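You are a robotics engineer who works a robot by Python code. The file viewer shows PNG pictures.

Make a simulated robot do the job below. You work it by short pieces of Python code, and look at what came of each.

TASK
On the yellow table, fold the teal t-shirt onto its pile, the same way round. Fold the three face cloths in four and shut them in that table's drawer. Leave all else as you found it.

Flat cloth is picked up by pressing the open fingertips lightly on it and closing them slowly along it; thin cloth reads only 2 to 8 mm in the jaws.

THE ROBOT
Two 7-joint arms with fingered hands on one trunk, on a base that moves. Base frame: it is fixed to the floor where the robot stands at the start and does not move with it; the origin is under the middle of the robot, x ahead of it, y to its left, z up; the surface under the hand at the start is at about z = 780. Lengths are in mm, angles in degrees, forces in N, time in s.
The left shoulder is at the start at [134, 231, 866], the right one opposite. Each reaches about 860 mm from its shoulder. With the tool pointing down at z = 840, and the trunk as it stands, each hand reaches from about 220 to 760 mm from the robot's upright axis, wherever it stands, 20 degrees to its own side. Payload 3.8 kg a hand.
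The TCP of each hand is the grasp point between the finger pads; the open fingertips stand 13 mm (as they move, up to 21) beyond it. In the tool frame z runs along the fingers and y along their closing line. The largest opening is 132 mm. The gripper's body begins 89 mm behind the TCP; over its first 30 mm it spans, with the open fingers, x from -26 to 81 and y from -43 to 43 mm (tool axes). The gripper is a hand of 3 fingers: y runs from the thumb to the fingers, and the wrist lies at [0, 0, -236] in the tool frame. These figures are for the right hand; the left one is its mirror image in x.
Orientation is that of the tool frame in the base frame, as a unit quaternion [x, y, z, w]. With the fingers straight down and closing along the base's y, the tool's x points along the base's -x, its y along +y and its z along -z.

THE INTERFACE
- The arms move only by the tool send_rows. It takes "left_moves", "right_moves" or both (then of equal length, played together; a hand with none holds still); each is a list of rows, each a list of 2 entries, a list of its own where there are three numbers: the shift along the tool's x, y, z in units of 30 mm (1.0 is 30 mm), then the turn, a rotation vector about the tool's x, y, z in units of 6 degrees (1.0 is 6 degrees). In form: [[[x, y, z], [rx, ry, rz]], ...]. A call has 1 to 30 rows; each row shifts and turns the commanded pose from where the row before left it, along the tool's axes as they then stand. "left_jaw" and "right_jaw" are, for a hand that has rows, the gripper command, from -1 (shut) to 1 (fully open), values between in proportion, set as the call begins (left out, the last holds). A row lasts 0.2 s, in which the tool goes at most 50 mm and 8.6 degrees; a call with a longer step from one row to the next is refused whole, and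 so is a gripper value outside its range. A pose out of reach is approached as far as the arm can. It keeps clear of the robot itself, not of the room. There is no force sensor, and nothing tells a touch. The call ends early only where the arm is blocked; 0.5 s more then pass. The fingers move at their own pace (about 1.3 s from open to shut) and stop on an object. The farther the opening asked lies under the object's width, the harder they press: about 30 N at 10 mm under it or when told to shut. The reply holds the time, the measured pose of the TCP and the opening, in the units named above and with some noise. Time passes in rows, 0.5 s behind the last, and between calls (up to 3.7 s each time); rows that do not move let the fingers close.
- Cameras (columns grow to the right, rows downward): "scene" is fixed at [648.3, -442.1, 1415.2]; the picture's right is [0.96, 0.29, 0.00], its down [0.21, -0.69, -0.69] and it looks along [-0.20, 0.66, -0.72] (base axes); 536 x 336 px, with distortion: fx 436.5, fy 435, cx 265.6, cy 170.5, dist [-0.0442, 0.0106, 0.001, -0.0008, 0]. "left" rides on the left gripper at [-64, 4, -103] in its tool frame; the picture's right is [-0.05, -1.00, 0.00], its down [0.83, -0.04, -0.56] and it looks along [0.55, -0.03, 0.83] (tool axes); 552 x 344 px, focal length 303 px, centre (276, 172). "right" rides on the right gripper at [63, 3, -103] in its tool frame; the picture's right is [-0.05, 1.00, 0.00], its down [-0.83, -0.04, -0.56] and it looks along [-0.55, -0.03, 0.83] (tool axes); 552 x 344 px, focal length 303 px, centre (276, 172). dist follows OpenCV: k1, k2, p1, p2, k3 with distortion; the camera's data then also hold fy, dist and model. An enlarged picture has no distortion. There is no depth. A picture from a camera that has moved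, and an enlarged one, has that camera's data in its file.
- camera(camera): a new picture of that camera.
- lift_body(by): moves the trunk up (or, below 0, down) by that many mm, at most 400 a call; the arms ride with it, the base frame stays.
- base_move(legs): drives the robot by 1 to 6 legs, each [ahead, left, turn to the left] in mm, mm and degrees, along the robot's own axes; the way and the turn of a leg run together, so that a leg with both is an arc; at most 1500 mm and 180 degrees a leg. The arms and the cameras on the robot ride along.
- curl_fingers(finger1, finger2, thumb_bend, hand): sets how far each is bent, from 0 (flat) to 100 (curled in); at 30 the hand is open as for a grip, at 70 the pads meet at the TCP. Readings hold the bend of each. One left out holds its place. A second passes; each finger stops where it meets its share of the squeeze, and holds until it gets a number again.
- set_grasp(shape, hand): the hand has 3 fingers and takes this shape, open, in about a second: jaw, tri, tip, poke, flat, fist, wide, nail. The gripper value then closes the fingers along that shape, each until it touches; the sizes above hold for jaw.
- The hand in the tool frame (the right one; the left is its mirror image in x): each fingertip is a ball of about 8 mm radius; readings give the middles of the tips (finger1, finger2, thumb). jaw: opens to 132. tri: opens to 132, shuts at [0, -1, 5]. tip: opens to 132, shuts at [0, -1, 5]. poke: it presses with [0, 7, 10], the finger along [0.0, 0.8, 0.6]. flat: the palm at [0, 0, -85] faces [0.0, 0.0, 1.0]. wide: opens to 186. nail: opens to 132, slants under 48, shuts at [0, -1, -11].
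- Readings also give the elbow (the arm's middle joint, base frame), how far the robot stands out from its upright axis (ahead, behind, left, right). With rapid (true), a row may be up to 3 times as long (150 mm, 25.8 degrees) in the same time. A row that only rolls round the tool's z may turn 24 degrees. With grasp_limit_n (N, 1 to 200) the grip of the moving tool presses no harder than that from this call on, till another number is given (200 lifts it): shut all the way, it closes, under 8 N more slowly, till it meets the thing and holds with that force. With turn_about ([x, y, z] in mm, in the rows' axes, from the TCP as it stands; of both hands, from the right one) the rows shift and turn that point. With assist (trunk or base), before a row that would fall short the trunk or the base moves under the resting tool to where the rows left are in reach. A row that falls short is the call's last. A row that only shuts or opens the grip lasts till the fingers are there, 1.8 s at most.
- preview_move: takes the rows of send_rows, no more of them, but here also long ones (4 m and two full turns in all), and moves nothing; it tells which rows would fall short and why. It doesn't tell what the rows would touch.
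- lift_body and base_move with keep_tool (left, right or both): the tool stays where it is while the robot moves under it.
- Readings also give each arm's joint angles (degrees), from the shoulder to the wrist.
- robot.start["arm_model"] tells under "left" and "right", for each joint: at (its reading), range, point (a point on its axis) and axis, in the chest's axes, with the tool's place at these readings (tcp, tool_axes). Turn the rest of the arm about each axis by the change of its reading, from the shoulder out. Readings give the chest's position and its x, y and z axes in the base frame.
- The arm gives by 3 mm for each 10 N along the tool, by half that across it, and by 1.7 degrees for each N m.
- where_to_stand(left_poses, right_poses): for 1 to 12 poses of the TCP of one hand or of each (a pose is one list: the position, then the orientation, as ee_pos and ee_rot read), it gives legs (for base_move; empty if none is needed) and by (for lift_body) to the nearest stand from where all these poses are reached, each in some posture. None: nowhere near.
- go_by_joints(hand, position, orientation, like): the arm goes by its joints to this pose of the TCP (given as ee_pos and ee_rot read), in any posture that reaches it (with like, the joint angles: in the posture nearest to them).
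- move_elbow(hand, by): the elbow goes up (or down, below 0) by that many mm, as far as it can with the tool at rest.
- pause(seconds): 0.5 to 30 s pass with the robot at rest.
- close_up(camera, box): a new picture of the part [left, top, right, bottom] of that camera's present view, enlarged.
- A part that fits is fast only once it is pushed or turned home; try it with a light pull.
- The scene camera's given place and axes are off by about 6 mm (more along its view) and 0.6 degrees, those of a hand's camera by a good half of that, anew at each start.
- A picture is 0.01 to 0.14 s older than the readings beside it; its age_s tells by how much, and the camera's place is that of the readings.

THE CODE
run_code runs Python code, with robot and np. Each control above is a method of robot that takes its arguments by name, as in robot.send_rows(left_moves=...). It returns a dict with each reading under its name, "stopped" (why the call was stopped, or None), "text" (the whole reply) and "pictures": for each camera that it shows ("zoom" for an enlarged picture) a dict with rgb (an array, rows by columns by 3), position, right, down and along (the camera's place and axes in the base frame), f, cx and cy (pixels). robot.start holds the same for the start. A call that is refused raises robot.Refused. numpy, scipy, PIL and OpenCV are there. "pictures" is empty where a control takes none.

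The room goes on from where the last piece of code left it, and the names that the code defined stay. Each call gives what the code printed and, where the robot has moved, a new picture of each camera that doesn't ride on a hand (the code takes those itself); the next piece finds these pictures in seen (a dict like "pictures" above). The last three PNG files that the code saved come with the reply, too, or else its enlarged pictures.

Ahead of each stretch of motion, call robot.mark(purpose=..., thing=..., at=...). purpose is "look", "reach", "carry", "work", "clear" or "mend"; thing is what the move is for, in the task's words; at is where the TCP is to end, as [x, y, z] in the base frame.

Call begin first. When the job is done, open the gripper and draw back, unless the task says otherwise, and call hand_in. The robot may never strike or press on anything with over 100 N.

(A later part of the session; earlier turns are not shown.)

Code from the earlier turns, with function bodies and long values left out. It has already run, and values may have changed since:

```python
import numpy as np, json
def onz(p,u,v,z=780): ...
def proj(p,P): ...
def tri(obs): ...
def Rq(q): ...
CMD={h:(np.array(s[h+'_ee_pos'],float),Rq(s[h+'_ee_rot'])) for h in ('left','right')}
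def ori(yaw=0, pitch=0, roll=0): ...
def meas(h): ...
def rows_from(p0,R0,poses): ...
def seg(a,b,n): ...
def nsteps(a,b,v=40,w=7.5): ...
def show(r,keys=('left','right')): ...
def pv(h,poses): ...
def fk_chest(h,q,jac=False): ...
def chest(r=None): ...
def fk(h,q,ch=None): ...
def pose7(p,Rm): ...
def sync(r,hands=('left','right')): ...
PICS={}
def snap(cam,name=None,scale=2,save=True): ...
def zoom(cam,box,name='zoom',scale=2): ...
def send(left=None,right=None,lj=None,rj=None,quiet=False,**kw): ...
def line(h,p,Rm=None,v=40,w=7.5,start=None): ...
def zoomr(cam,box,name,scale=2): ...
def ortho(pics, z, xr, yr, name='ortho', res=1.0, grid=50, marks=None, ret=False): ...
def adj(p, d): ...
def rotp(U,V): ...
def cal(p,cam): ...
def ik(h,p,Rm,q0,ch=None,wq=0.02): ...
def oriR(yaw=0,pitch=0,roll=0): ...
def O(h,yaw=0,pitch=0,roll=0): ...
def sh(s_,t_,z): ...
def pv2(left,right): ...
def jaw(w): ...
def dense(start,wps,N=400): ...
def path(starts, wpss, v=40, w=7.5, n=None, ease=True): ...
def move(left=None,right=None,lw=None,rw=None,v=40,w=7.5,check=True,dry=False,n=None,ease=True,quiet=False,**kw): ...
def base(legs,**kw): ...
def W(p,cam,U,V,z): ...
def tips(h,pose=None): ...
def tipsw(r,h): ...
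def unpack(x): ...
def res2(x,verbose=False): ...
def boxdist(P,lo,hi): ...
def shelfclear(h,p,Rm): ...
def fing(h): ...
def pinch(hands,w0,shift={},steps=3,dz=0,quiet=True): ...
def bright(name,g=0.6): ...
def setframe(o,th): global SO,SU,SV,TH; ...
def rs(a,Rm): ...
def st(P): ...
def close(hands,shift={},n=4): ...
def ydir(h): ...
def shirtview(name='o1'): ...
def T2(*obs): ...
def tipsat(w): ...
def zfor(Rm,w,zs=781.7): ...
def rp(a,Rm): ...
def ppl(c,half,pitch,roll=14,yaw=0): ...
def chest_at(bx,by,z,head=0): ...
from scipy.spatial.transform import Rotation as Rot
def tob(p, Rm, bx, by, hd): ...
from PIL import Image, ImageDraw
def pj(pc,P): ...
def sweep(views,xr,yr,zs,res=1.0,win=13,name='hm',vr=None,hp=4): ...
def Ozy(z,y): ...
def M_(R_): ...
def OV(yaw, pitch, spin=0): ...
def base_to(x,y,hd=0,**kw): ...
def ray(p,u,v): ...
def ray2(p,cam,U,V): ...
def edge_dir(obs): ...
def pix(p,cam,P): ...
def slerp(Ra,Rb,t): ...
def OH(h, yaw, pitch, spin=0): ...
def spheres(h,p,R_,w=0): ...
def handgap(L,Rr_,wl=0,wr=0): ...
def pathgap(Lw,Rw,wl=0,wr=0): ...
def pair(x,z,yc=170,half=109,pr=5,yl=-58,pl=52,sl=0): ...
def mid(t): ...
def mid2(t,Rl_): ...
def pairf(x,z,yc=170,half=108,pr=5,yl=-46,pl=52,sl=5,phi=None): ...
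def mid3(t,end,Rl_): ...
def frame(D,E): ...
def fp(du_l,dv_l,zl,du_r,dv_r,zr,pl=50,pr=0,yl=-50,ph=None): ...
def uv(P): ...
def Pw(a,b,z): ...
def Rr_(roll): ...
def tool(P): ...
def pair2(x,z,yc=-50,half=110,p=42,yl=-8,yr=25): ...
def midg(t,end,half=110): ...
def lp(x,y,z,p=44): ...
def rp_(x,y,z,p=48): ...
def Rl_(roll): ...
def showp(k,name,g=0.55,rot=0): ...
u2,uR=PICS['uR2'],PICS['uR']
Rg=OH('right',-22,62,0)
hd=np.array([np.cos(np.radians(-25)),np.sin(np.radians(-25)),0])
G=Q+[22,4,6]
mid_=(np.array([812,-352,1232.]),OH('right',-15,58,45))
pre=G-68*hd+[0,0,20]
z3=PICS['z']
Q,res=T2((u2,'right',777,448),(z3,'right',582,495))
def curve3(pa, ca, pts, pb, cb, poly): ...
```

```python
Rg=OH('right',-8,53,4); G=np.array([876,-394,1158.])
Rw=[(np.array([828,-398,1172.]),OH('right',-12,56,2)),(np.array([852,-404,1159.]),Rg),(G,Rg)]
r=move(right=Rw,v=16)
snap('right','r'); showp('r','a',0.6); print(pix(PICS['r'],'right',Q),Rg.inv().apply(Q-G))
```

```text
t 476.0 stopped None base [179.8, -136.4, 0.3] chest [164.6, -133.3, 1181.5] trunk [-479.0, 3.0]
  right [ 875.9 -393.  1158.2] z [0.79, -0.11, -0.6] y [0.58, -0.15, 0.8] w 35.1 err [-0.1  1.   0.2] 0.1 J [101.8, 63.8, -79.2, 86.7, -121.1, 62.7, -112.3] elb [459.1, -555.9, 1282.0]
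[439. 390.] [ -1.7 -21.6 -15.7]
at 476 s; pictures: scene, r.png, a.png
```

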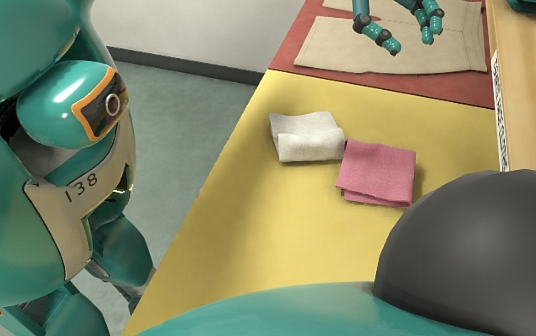

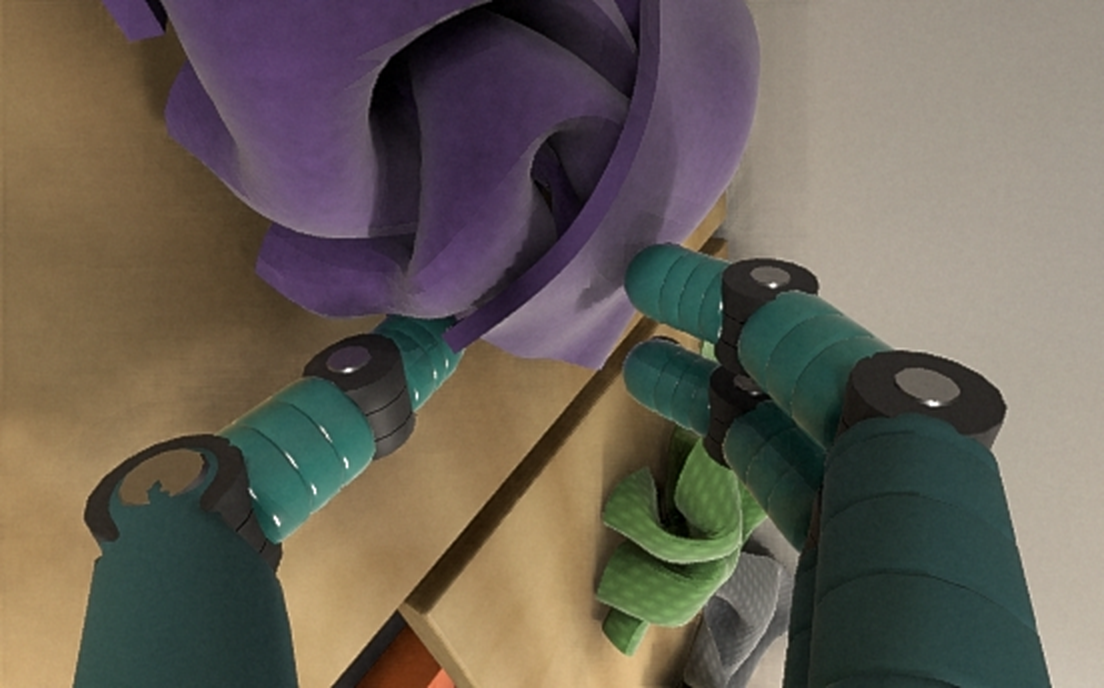

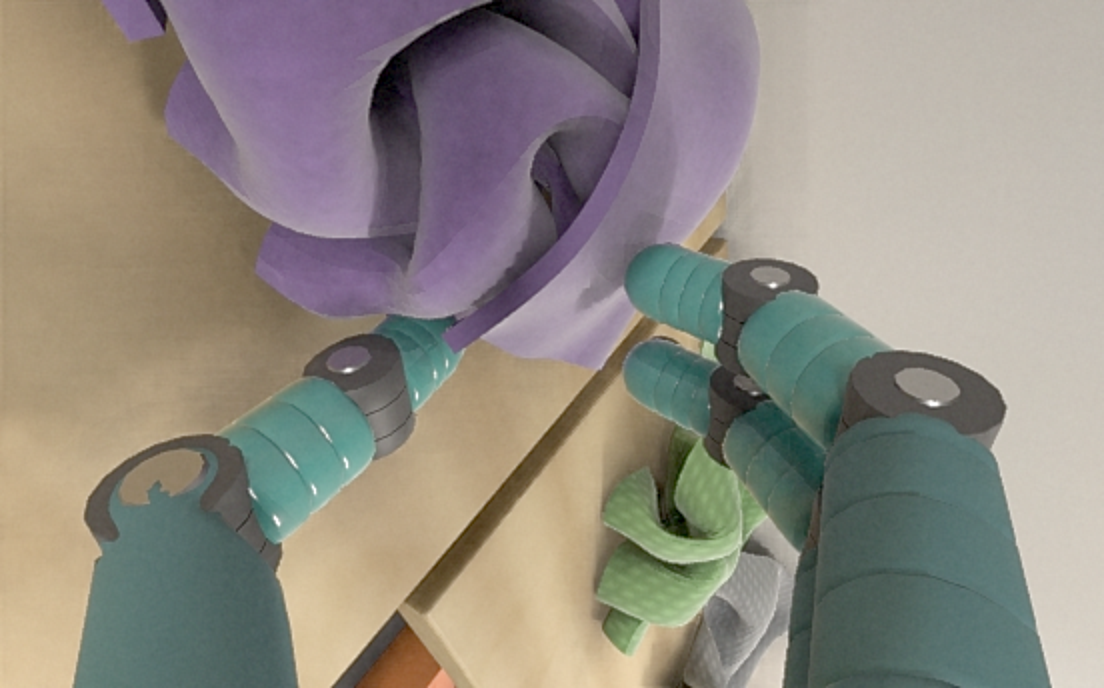

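```python
r=send(right=[(G+d,Rg) for d in ([0,0,0.5],[1,1,1.5],[2.5,3,2.5],[4,5,3],[4.5,6.5,3],[4.5,6.5,3],[4.5,6.5,3])],rj=-1)
G=G+[4.5,6.5,3]
if r['right_width']>4: r=send(right=[(G,Rg)],rj=-1)
print(fing('right'))
snap('right','r'); showp('r','a',0.6)
```

```text
t 477.9 stopped None base [179.8, -136.4, 0.3] chest [164.6, -133.2, 1181.5] trunk [-479.0, 3.0]
  right [ 880.4 -387.3 1161.7] z [0.79, -0.11, -0.6] y [0.58, -0.15, 0.8] w 0.0 err [-0.1  0.2  0.7] 0.1 J [102.3, 62.5, -79.1, 85.3, -120.9, 63.0, -112.6] elb [462.9, -550.0, 1283.0]
([[11.7, 10.4, 6.8], [-11.8, 8.9, 5.7], [-0.2, -7.9, 5.8]], [68.0, 69.0, 70.0])
at 478 s; pictures: scene, r.png, a.png
```

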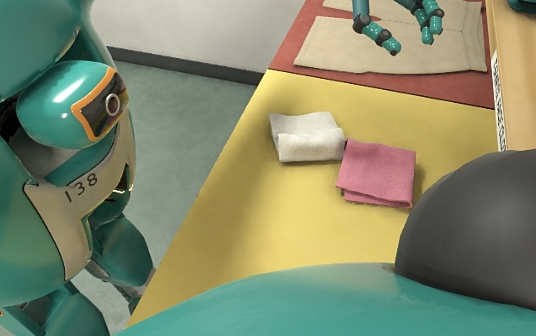

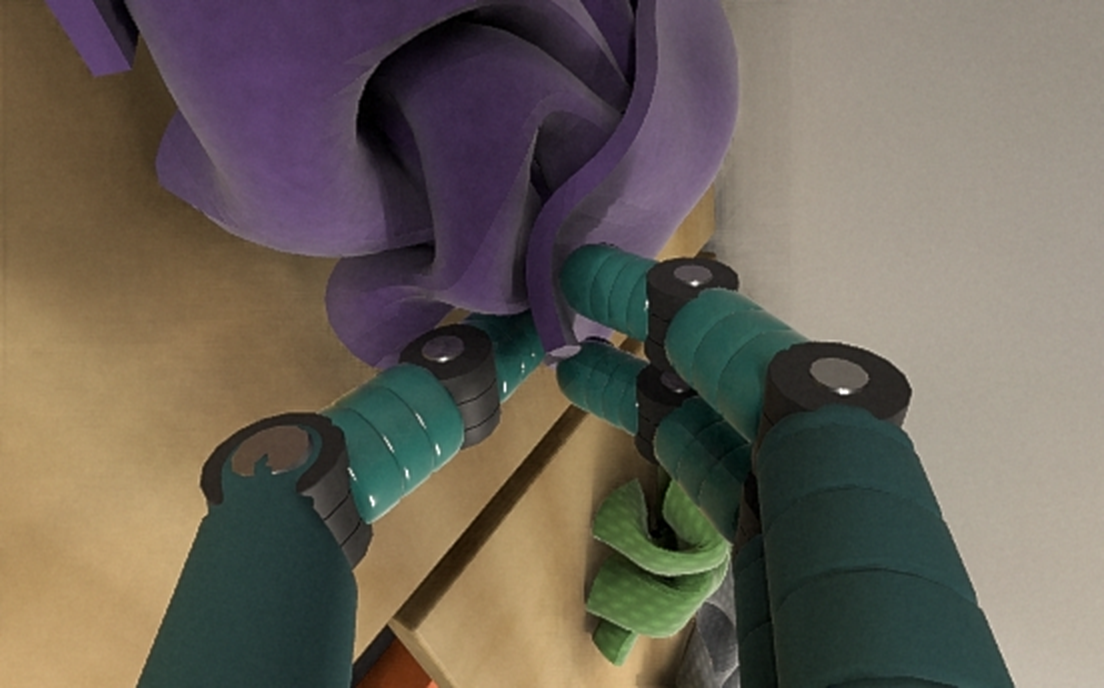

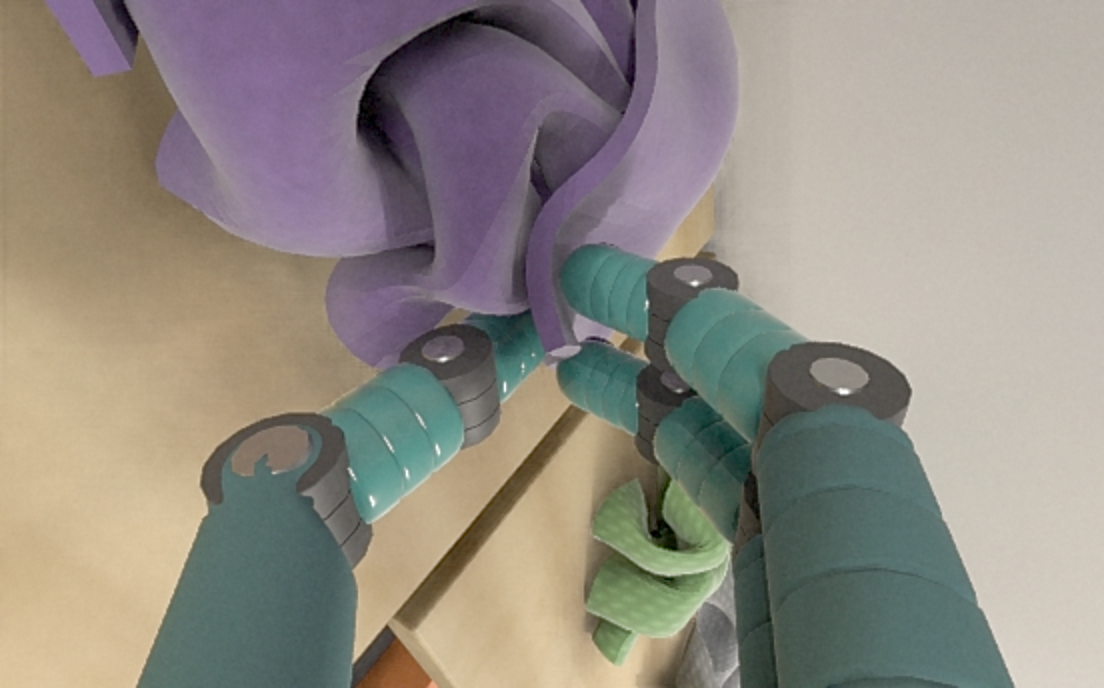

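```python
robot.mark(purpose='carry',thing='the purple face cloth',at=[665,-120,1290])
Rw=[(np.array([865,-330,1205.]),OH('right',-6,56,4)),(np.array([825,-225,1280.]),OH('right',-2,60,2)),(np.array([785,-150,1335.]),OH('right',2,62,0))]
Lw=[(np.array([672,110,1110.]),OH('left',-43,70,89)),(np.array([665,85,1108.]),OH('left',-44,75,90)),(np.array([660,60,1105.]),OH('left',-45,80,90))]
r=move(left=Lw,right=Rw,v=28); print(fing('right'))
r=base_to(80,-115,0)
snap('scene','s'); snap('right','r'); snap('left','l')
```

```text
t 481.1 stopped None base [179.8, -136.4, 0.3] chest [164.2, -133.2, 1181.9] trunk [-479.0, 3.0]
  left [ 659.9   60.4 1104.9] z [0.7, -0.69, -0.17] y [0.7, 0.71, 0.0] w 49.9 err [-0.1  0.4 -0.1] 0.3 J [18.1, 59.1, 0.4, 127.6, -102.7, 36.5, -96.0] elb [271.1, 380.1, 1020.9]
  right [ 784.7 -149.7 1335.3] z [0.88, 0.03, -0.47] y [0.47, 0.02, 0.88] w 0.0 err [-0.3  0.3  0.3] 0.3 J [124.2, 44.0, -74.2, 87.5, -118.0, 80.3, -107.9] elb [474.0, -428.0, 1375.9]
([[11.8, 7.2, 5.6], [-12.3, 6.1, 6.3], [0.1, -5.7, 4.8]], [70.0, 70.0, 70.0])
t 482.9 stopped None base [79.0, -109.3, 0.1] chest [65.4, -111.9, 1181.7] trunk [-479.0, 2.0]
  left [ 561.8   78.9 1104.5] z [0.69, -0.7, -0.17] y [0.71, 0.71, 0.0] w 49.9 err [0. 0. 0.] 0.0 J [18.1, 59.1, 0.4, 127.6, -102.6, 36.5, -96.1] elb [174.0, 400.9, 1021.1]
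  right [ 685.7 -131.5 1335.1] z [0.88, 0.02, -0.47] y [0.47, 0.01, 0.88] w 0.0 err [0. 0. 0.] 0.0 J [124.3, 44.0, -74.2, 87.5, -118.0, 80.3, -107.9] elb [373.8, -408.8, 1376.0]
stands out [620.0, 280.0, 590.0, 360.0]
at 484 s; pictures: scene, s.png, r.png, l.png
```

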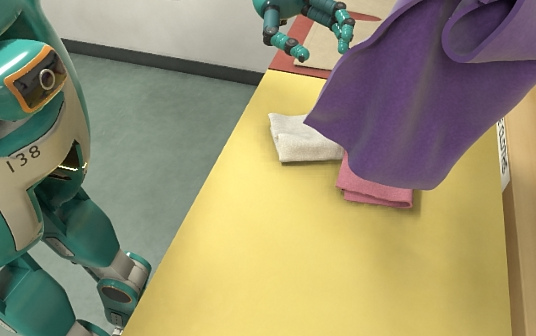

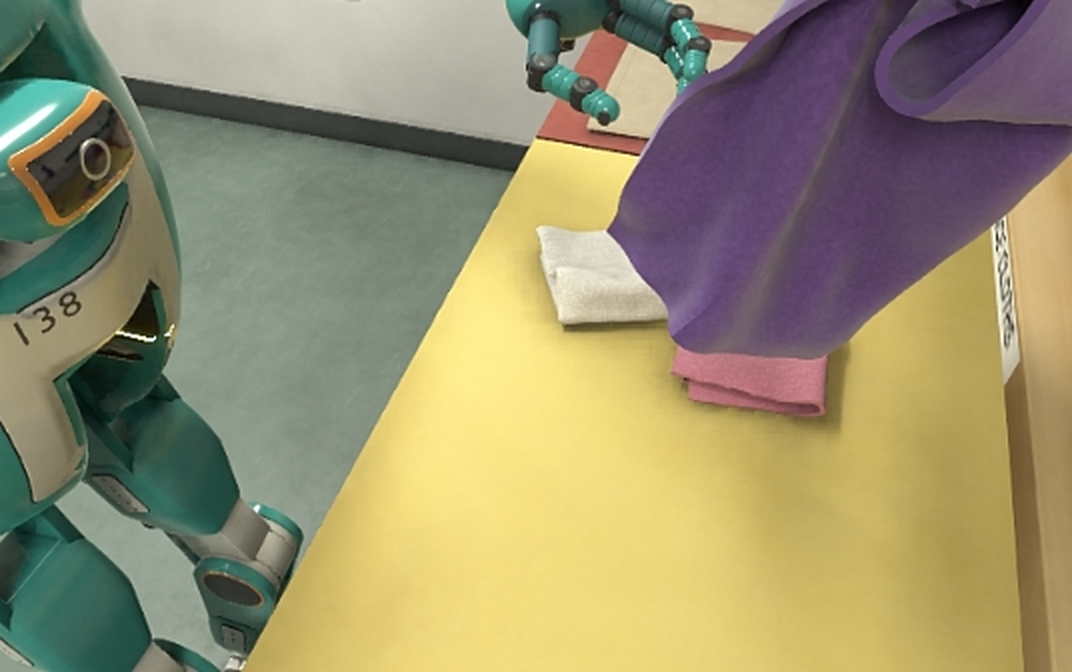

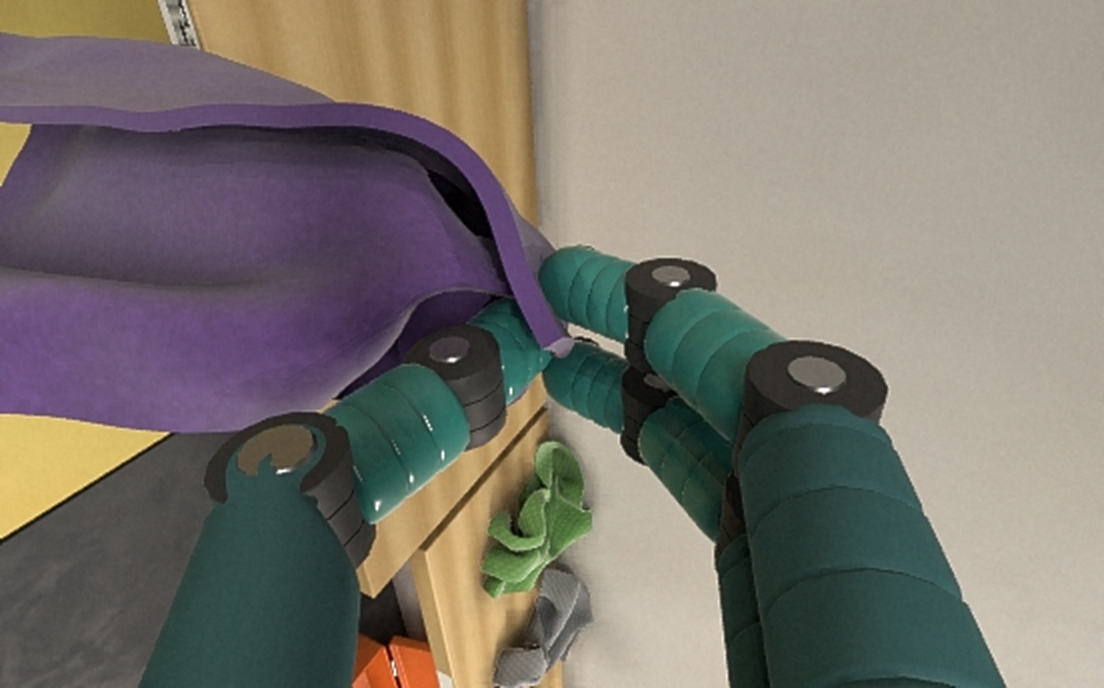

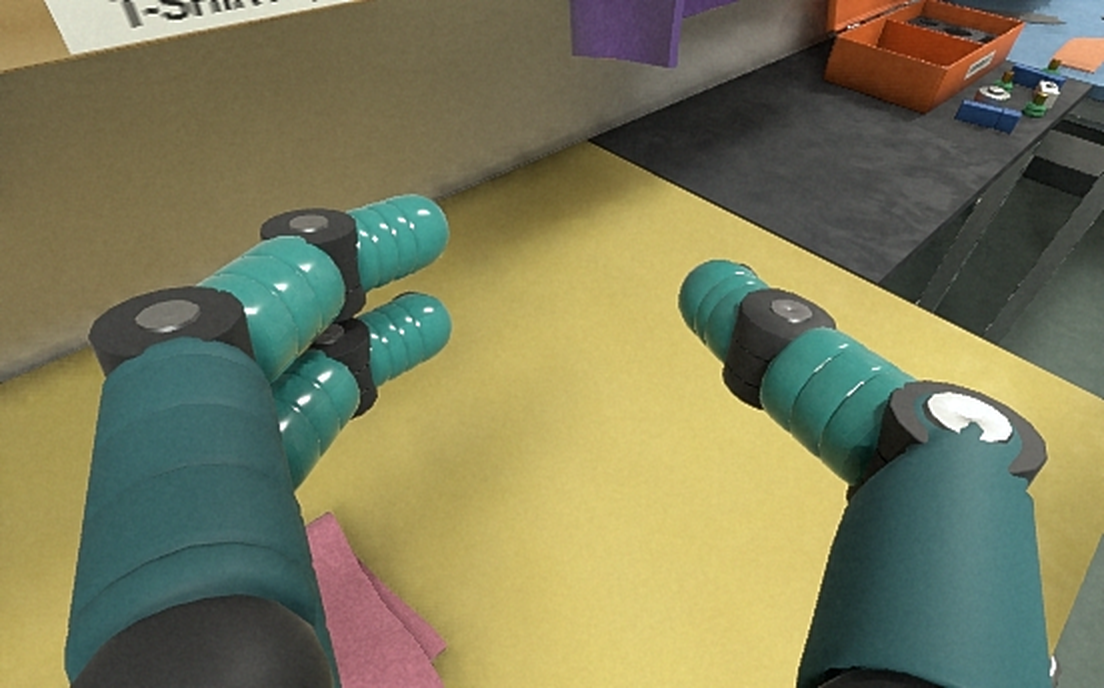

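```python
zoom('right',[190,90,320,210],'z'); showp('z','a',0.5); snap('scene','s')
```

```text
at 486 s; pictures: z.png, a.png, s.png
```

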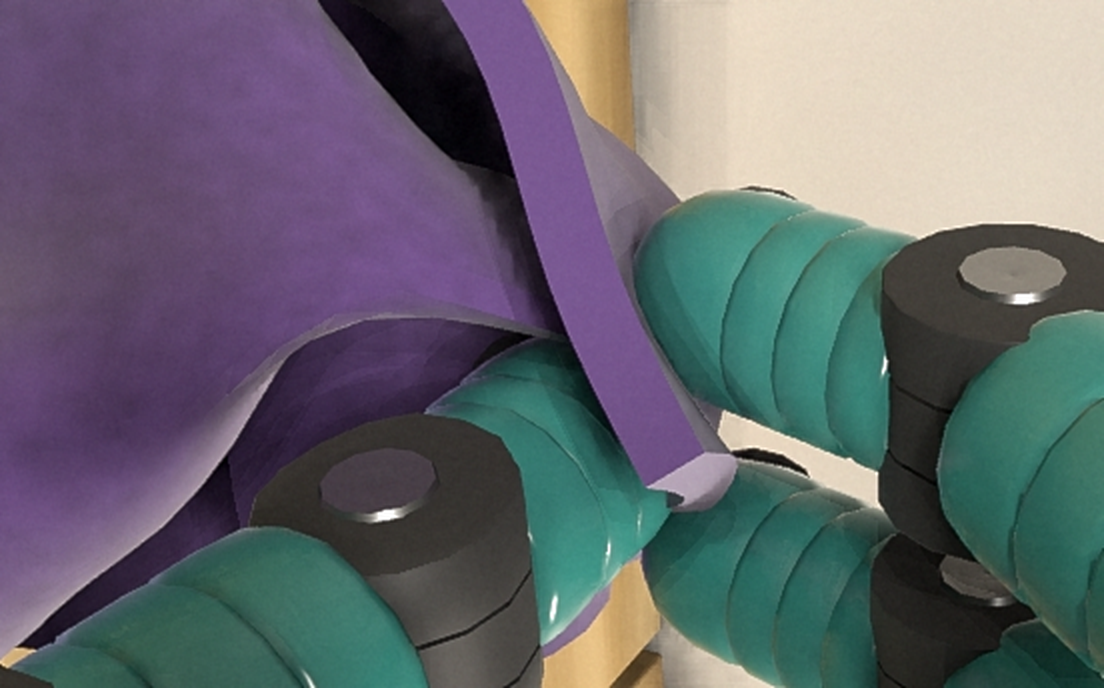

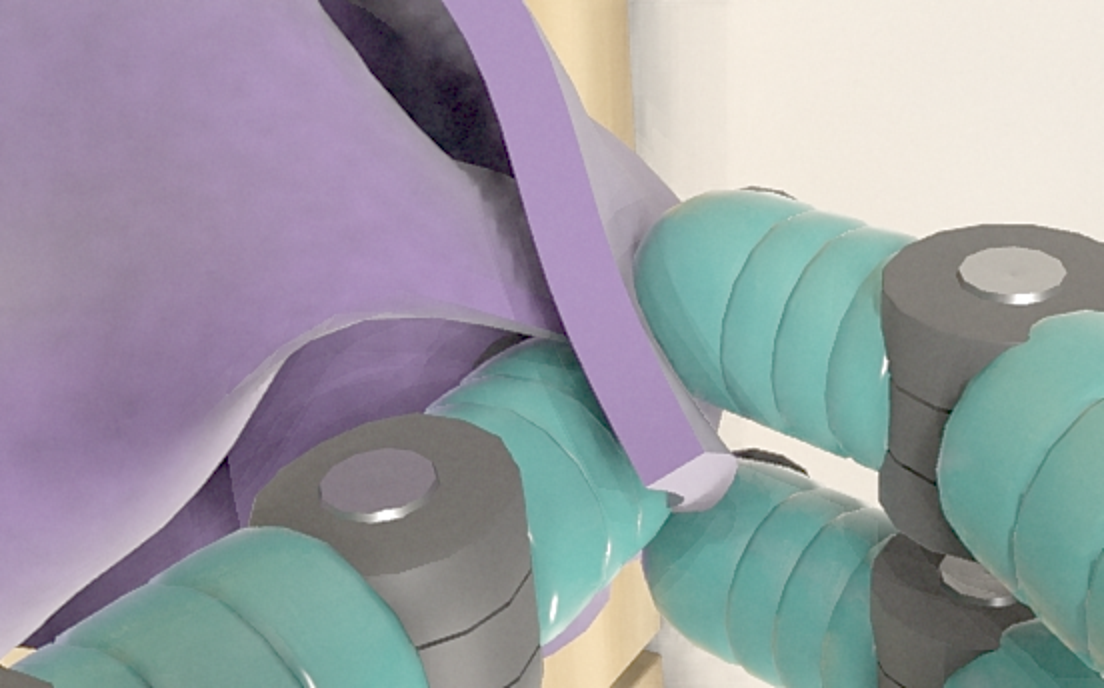

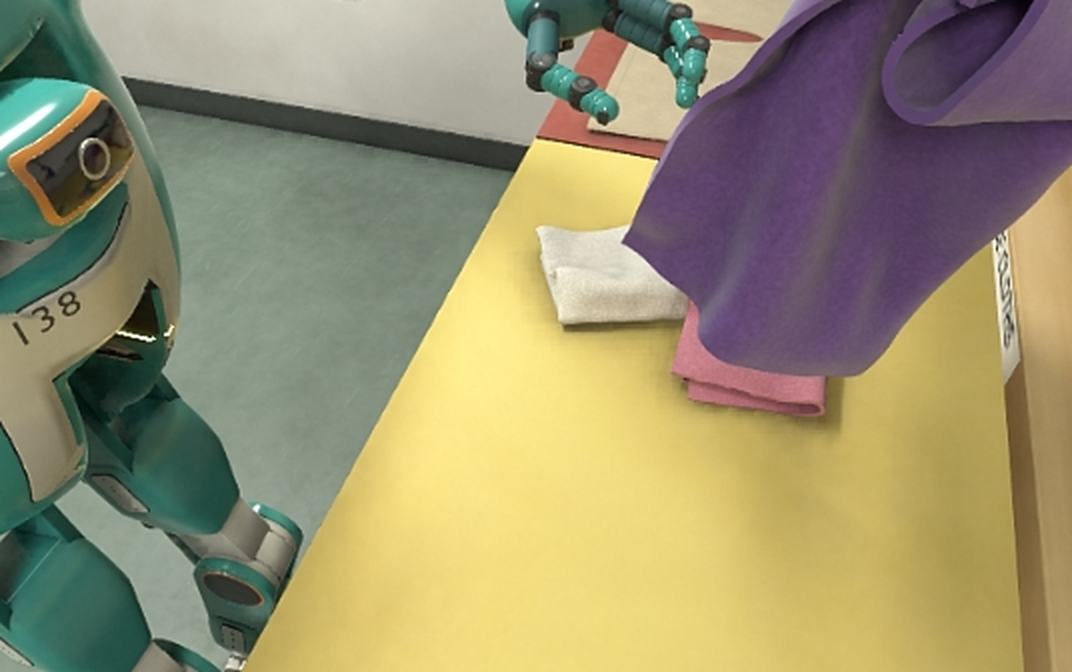

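```python
snap('scene','s'); snap('left','l'); zoom('left',[270,0,400,60],'zl')
```

```text
at 486 s; pictures: s.png, l.png, zl.png
```

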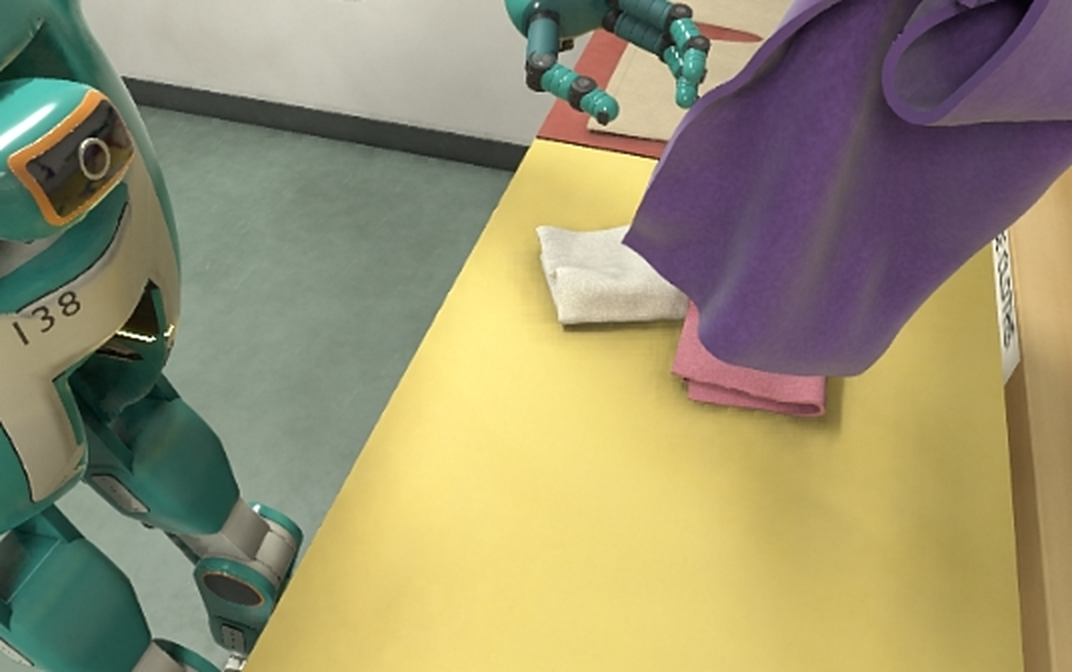

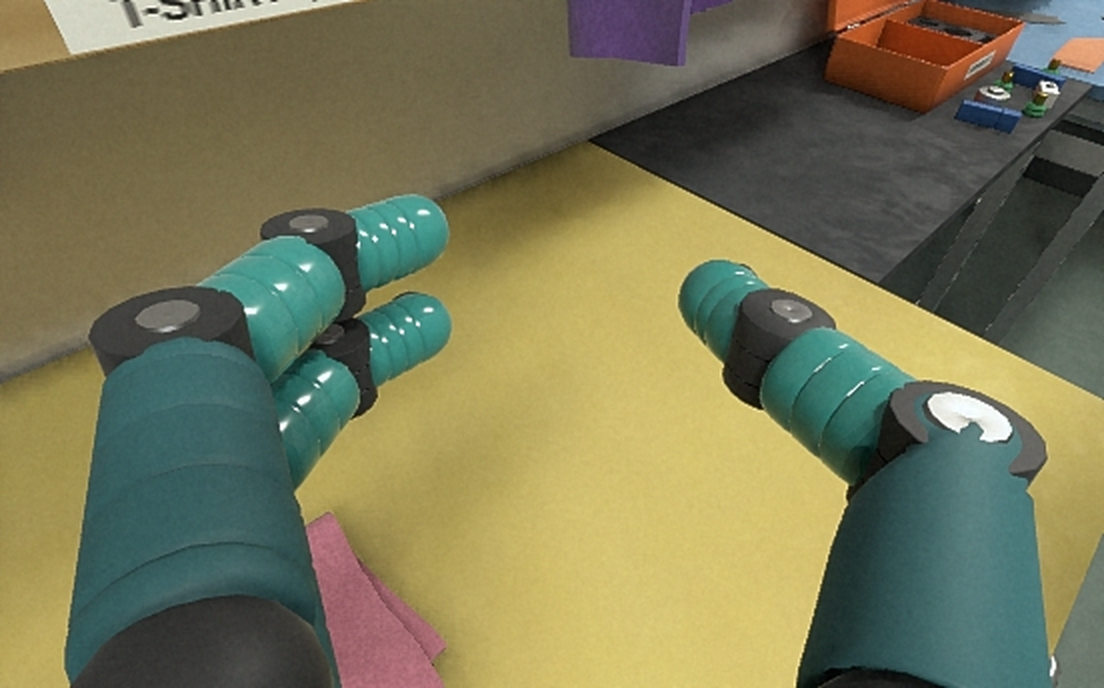

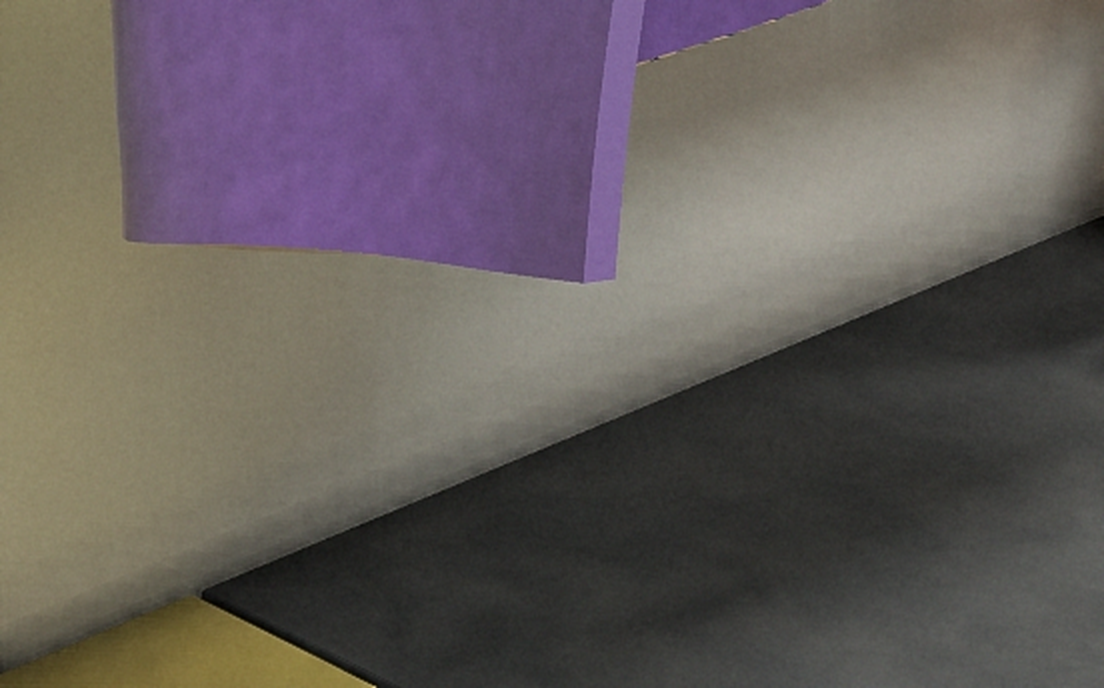

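```python
S,zl=PICS['s'],PICS['zl']
K,res=T2((S,'scene',622,243),(zl,'left',614,279)); print(K,res,np.linalg.norm(K-meas('right')[0]))
kd,ang=edge_dir([(S,'scene',622,243,690,300),(zl,'left',585,283,360,252)]); print(kd,ang)
ku,ang=edge_dir([(S,'scene',622,243,655,175),(zl,'left',614,279,640,20)]); print(ku,ang)
```

```text
[ 600.7  -52.7 1101.5] [26.63575440810306, 26.635754408102954] 260.7992375898338
[ 0.9 -0.4 -0.3] 59
[ 0.2 -0.2  0.9] 40
at 486 s; pictures: none, as the robot has not moved
```

```python
def epi(pa,ca,U,V,pb,cb,name,ts=range(100,700,25)):
    o,d=ray2(pa,ca,U,V); im=Image.fromarray(np.asarray(pb['rgb'])).resize((pb['rgb'].shape[1]*2,pb['rgb'].shape[0]*2),Image.BICUBIC); dr=ImageDraw.Draw(im)
    for t in ts:
        P=o+d*t; q=pix(pb,cb,P); dr.ellipse([q[0]-3,q[1]-3,q[0]+3,q[1]+3],fill=(255,0,0))
        if t%50==0: dr.text((q[0]+5,q[1]),'%d,%d,%d'%tuple(P),fill=(255,255,255))
    im.save(name+'.png')
snap('right','r')
epi(zl,'left',614,279,S,'scene','a'); epi(S,'scene',622,243,PICS['l'],'left','b'); epi(S,'scene',622,243,PICS['r'],'right','c')
```

```text
at 486 s; pictures: a.png, b.png, c.png
```

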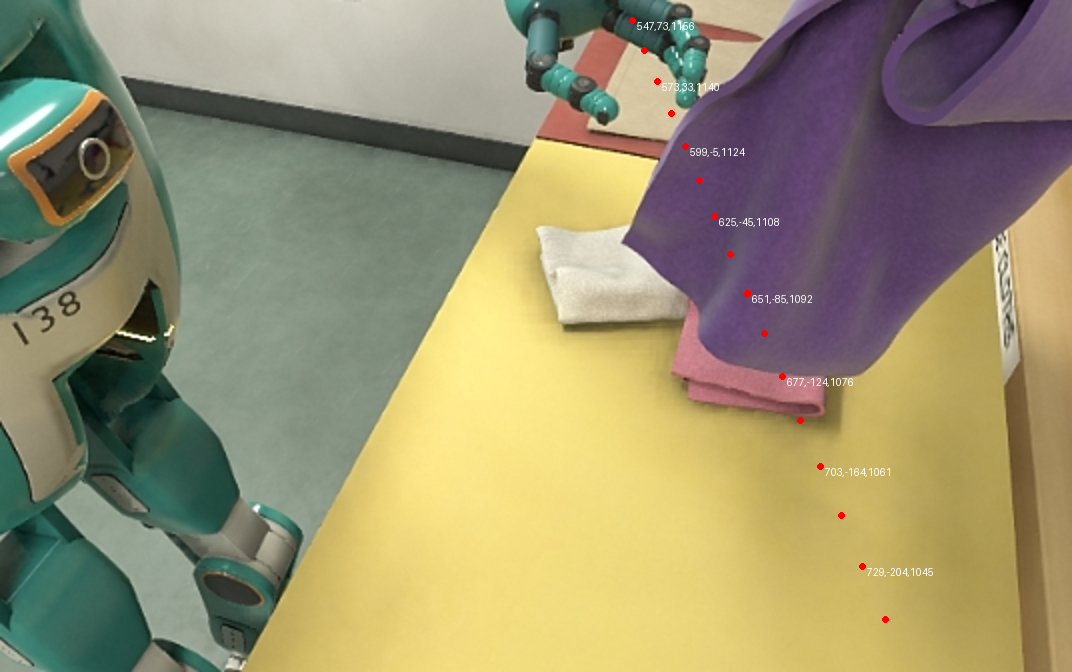

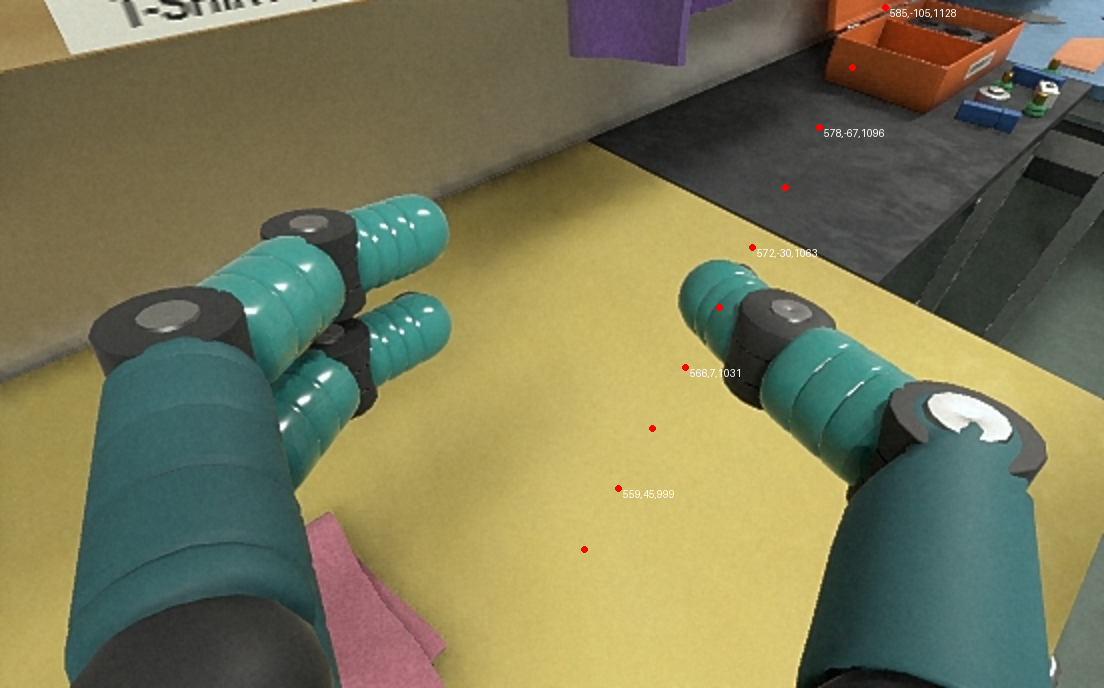

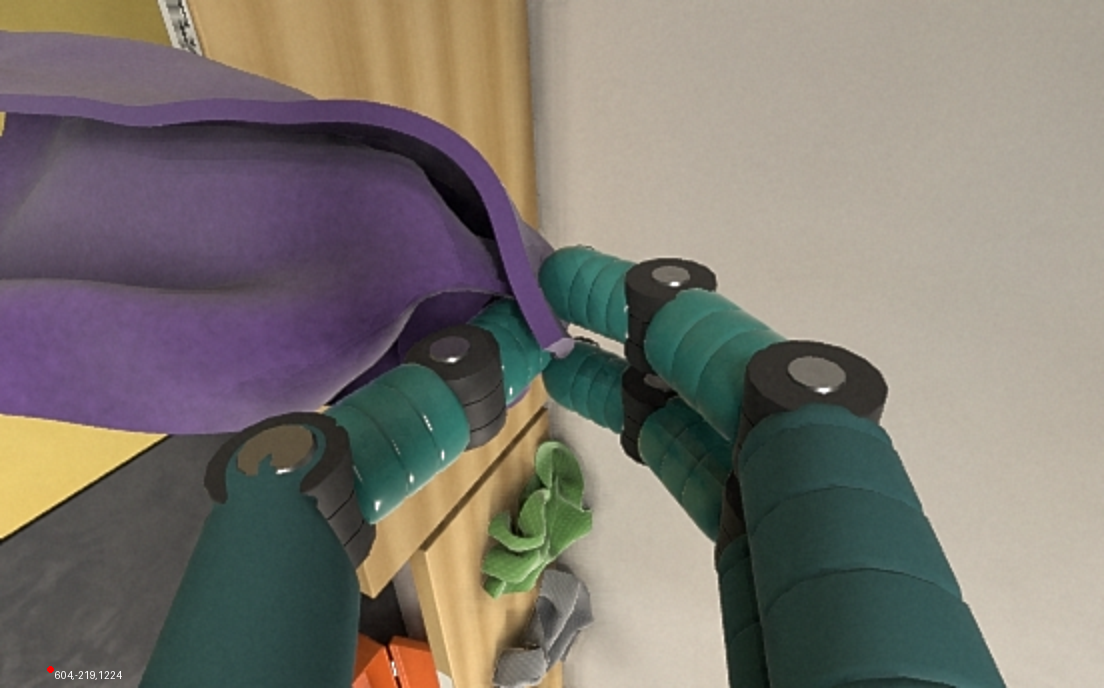

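```python
o,d=ray2(zl,'left',600,281)
for t in range(175,330,20): P=o+d*t; print(np.round(P),pix(PICS['r'],'right',P),round(np.linalg.norm(P-meas('right')[0])))
```

```text
[ 587.   15. 1132.] [-1708.  -880.] 269
[ 598.   -1. 1126.] [-1183.  -542.] 262
[ 608.  -17. 1120.] [-856. -332.] 256
[ 619.  -33. 1113.] [-634. -189.] 252
[ 629.  -49. 1107.] [-472.  -85.] 249
[ 640.  -64. 1100.] [-349.   -6.] 248
[ 650.  -80. 1094.] [-253.   55.] 249
[ 661.  -96. 1088.] [-176.  105.] 251
at 486 s; pictures: none, as the robot has not moved
```

```python
K=np.array([659,-93,1089.]); print([np.round(W(zl,'left',U,V,z)) for U,V in ((360,252),(125,240)) for z in (1080,1089)])
P0,R0=meas('right')[0],CMD['right'][1]; dy=-27
P1=np.array([672,-85,1310.]); Rz=Rot.from_euler('z',dy,degrees=True); R1=Rz*R0
K1_=Rz.apply(K-P0)+P1; ray_old=(Rz.apply(o-P0)+P1,Rz.apply(d))
Rgl=OH('left',-36,80,90); zg=M_(Rgl)[:,2]
G=K1_+16*zg+[0,0,22]; print(K1_,G)
robot.mark(purpose='reach',thing='the next corner of the purple face cloth',at=[round(x) for x in G])
move(left=[(G-80*zg,Rgl),(G,Rgl)],right=[(P1,R1),(P1,R1)],dry=True)
r=move(left=[(G-80*zg,Rgl)],right=[(P1,R1)],lw=46,v=16,w=3.5)
snap('scene','s'); snap('left','l'); snap('right','r'); print(pix(PICS['l'],'left',K1_),pix(PICS['s'],'scene',K1_))
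```

```text
[array([ 697.,  -99., 1080.]), array([ 680.,  -78., 1089.]), array([ 716.,  -79., 1080.]), array([ 698.,  -59., 1089.])]
[ 665.7  -38.6 1063.9] [ 678.4  -47.8 1083.1]
PREVIEW 7 rows: every row is in reach
t 488.3 stopped None base [78.8, -109.3, 0.1] chest [64.4, -112.1, 1181.6] trunk [-479.0, 2.0]
  left [ 614.3   -1.  1097.5] z [0.8, -0.58, -0.17] y [0.58, 0.81, -0.0] w 45.6 err [-0.4  0.5  0.5] 0.3 J [32.8, 39.7, -12.8, 126.7, -141.9, 50.6, -73.1] elb [256.1, 311.9, 966.0]
  right [ 671.6  -84.5 1309.6] z [0.79, -0.38, -0.47] y [0.43, -0.2, 0.88] w 0.0 err [-0.4  0.5 -0.4] 0.2 J [130.6, 19.7, -81.4, 63.5, -119.6, 99.8, -91.7] elb [371.0, -268.0, 1375.0]
[563. 255.] [772. 281.]
at 489 s; pictures: scene, s.png, l.png, r.png
```

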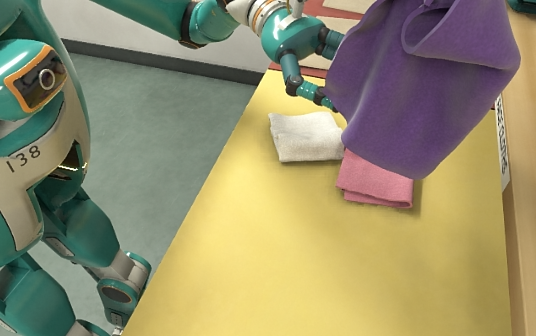

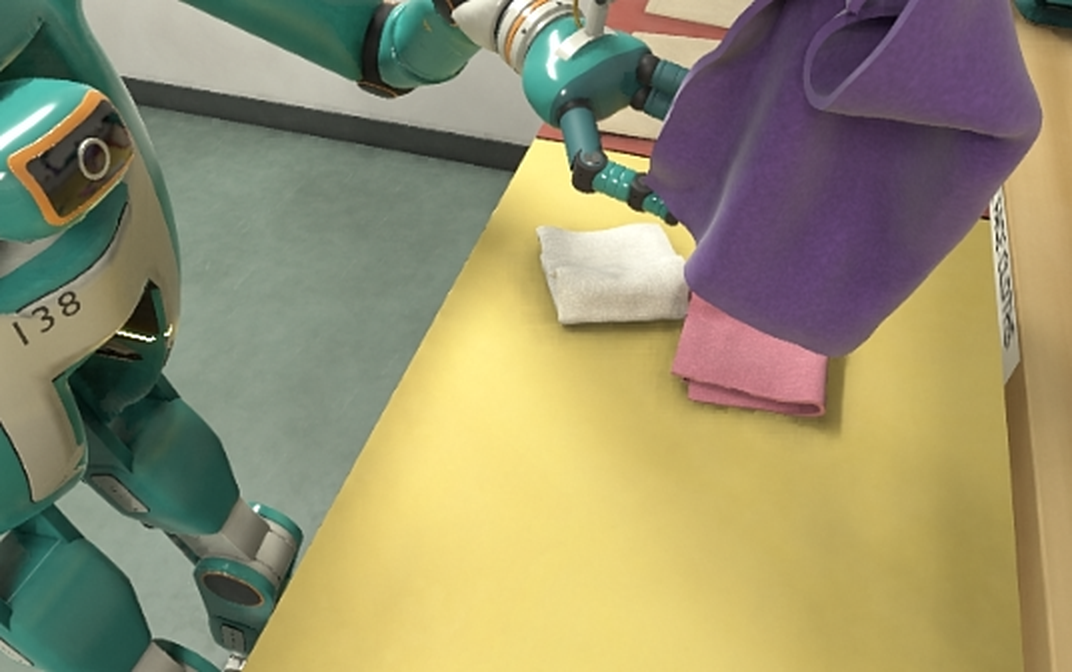

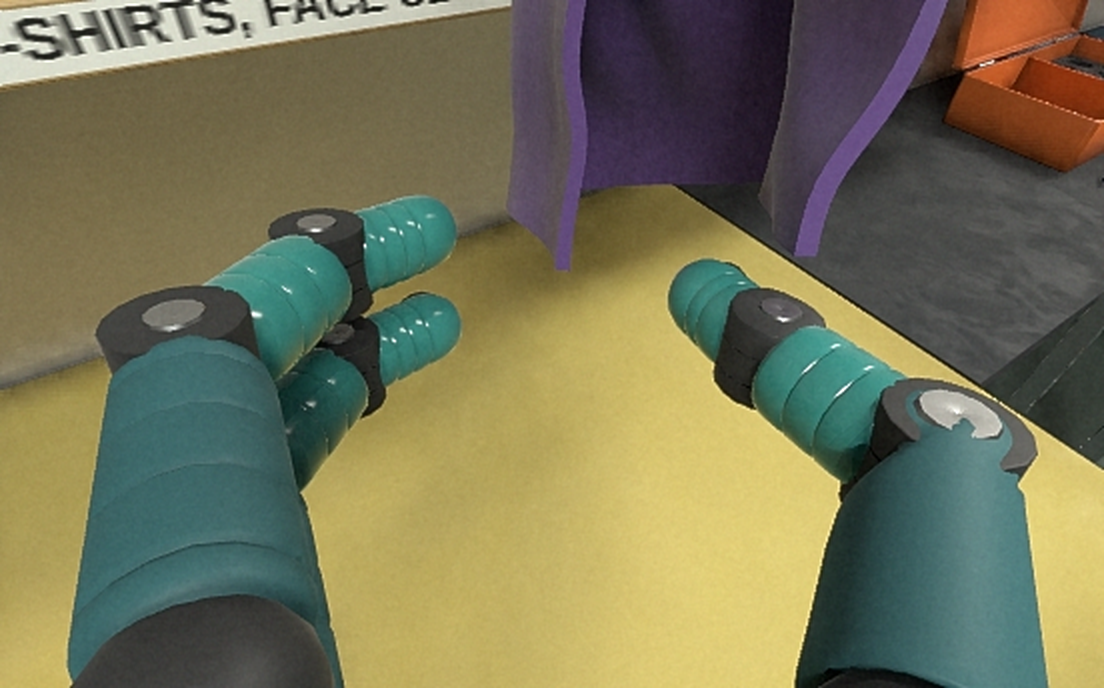

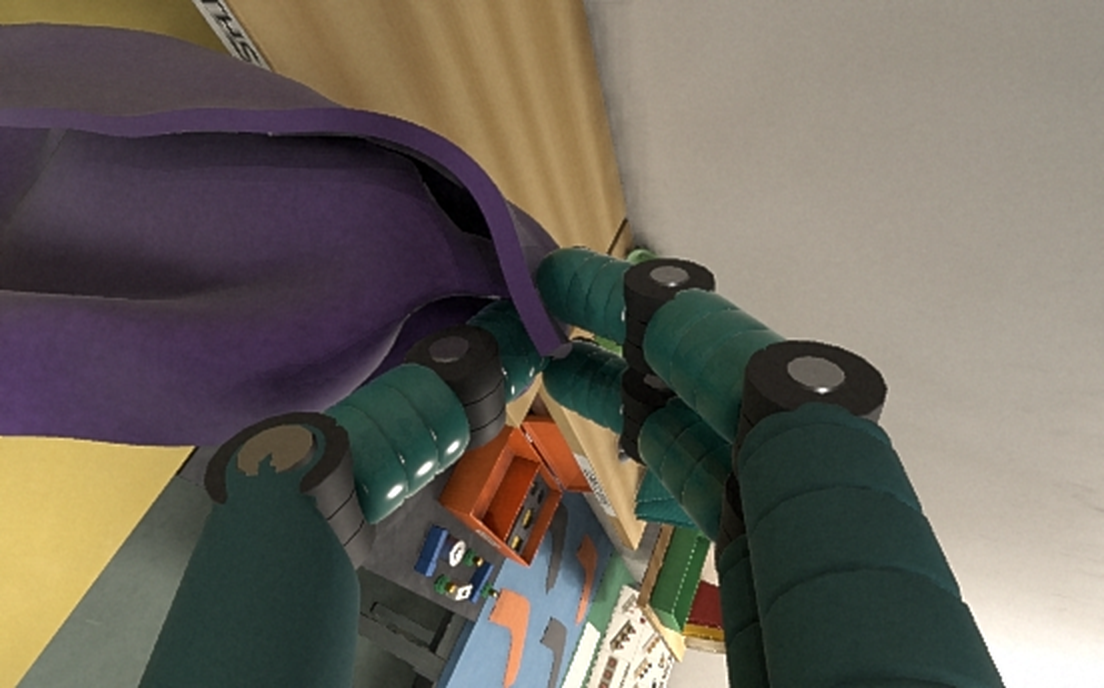

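```python
def tri_rays(rs):
    A_=sum(np.eye(3)-np.outer(d,d) for o,d in rs); b=sum((np.eye(3)-np.outer(d,d))@o for o,d in rs); P=np.linalg.solve(A_,b)
    return P,[round(np.linalg.norm(np.cross(P-o,d)),1) for o,d in rs]
La=PICS['l']
K2_,res=tri_rays([ray_old,ray2(La,'left',563,270)]); print(K2_,res)
print('other',T2((La,'left',805,256),(PICS['s'],'scene',647,181)))
G=(K2_+K1_)/2+16*zg+[0,0,21]; print(G)
r=move(left=[(G,Rgl)],v=22)
snap('left','l'); P,res=T2((La,'left',563,270),(PICS['l'],'left',560,440)); print(pix(PICS['l'],'left',K2_))
```

```text
[ 664.   -36.9 1062.5] [np.float64(2.2), np.float64(2.2)]
other (array([ 584.8,  -32.8, 1116.1]), [0.6248773411978843, 0.6248773411978894])
[ 677.6  -47.  1081.4]
t 491.4 stopped None base [78.8, -109.3, 0.1] chest [64.5, -112.1, 1181.6] trunk [-479.0, 2.0]
  left [ 677.2  -46.5 1081.8] z [0.8, -0.58, -0.17] y [0.59, 0.81, -0.0] w 45.6 err [-0.4  0.5  0.4] 0.2 J [41.4, 32.4, -19.4, 112.1, -146.1, 46.1, -75.7] elb [301.1, 265.2, 967.9]
[562. 423.]
at 492 s; pictures: scene, l.png
```

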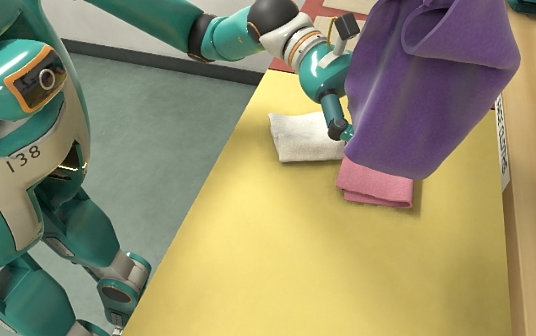

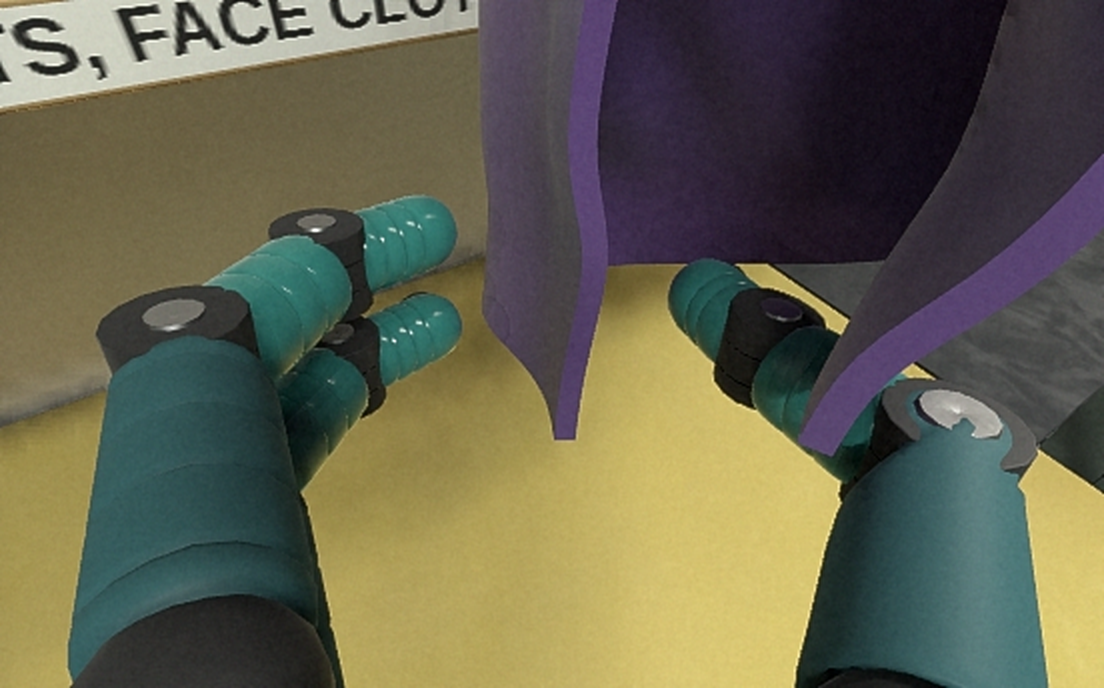

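```python
r=send(left=[(G,Rgl)],lj=-1); print(fing('left'))
c=np.array([650,-90,1195.]); hf=113
def ang(a): return np.array([0,np.sin(np.radians(a)),np.cos(np.radians(a))])*hf
Lw=[(c+[12,0,0]+ang(135),OH('left',-30,72,62)),(c+ang(90),OH('left',-22,64,25)),(c+[-8,0,0]+ang(50),OH('left',-22,60,5)),(c+[-12,0,-5]+ang(18),OH('left',-28,60,0))]
Rw=[(c+[12,0,0]-ang(135),OH('right',-5,62,8)),(c-ang(90),OH('right',15,66,28)),(c+[-8,0,0]-ang(50),OH('right',32,75,60)),(c+[-12,0,-5]-ang(18),OH('right',42,84,88))]
print(pathgap(Lw,Rw))
move(left=Lw,right=Rw,v=25,dry=True)
snap('left','l')
```

```text
t 493.9 stopped None base [78.8, -109.3, 0.1] chest [64.4, -112.0, 1181.6] trunk [-479.0, 2.0]
  left [ 676.8  -46.3 1081.7] z [0.8, -0.58, -0.17] y [0.58, 0.81, -0.0] w 5.5 err [-0.8  0.7  0.3] 0.3 J [41.4, 32.3, -19.4, 112.1, -146.1, 46.2, -75.7] elb [301.1, 265.2, 967.9]
([[-12.1, 9.3, 5.0], [11.5, 10.1, 5.0], [0.3, -12.0, 3.4]], [69.0, 69.0, 67.0])
[(117, 220), (122, 218), (124, 226), (109, 211), (109, 211), (128, 226), (129, 214), (142, 214), (165, 226), (167, 218), (168, 218), (169, 226)]
PREVIEW 18 rows: every row is in reach
at 494 s; pictures: scene, l.png
```

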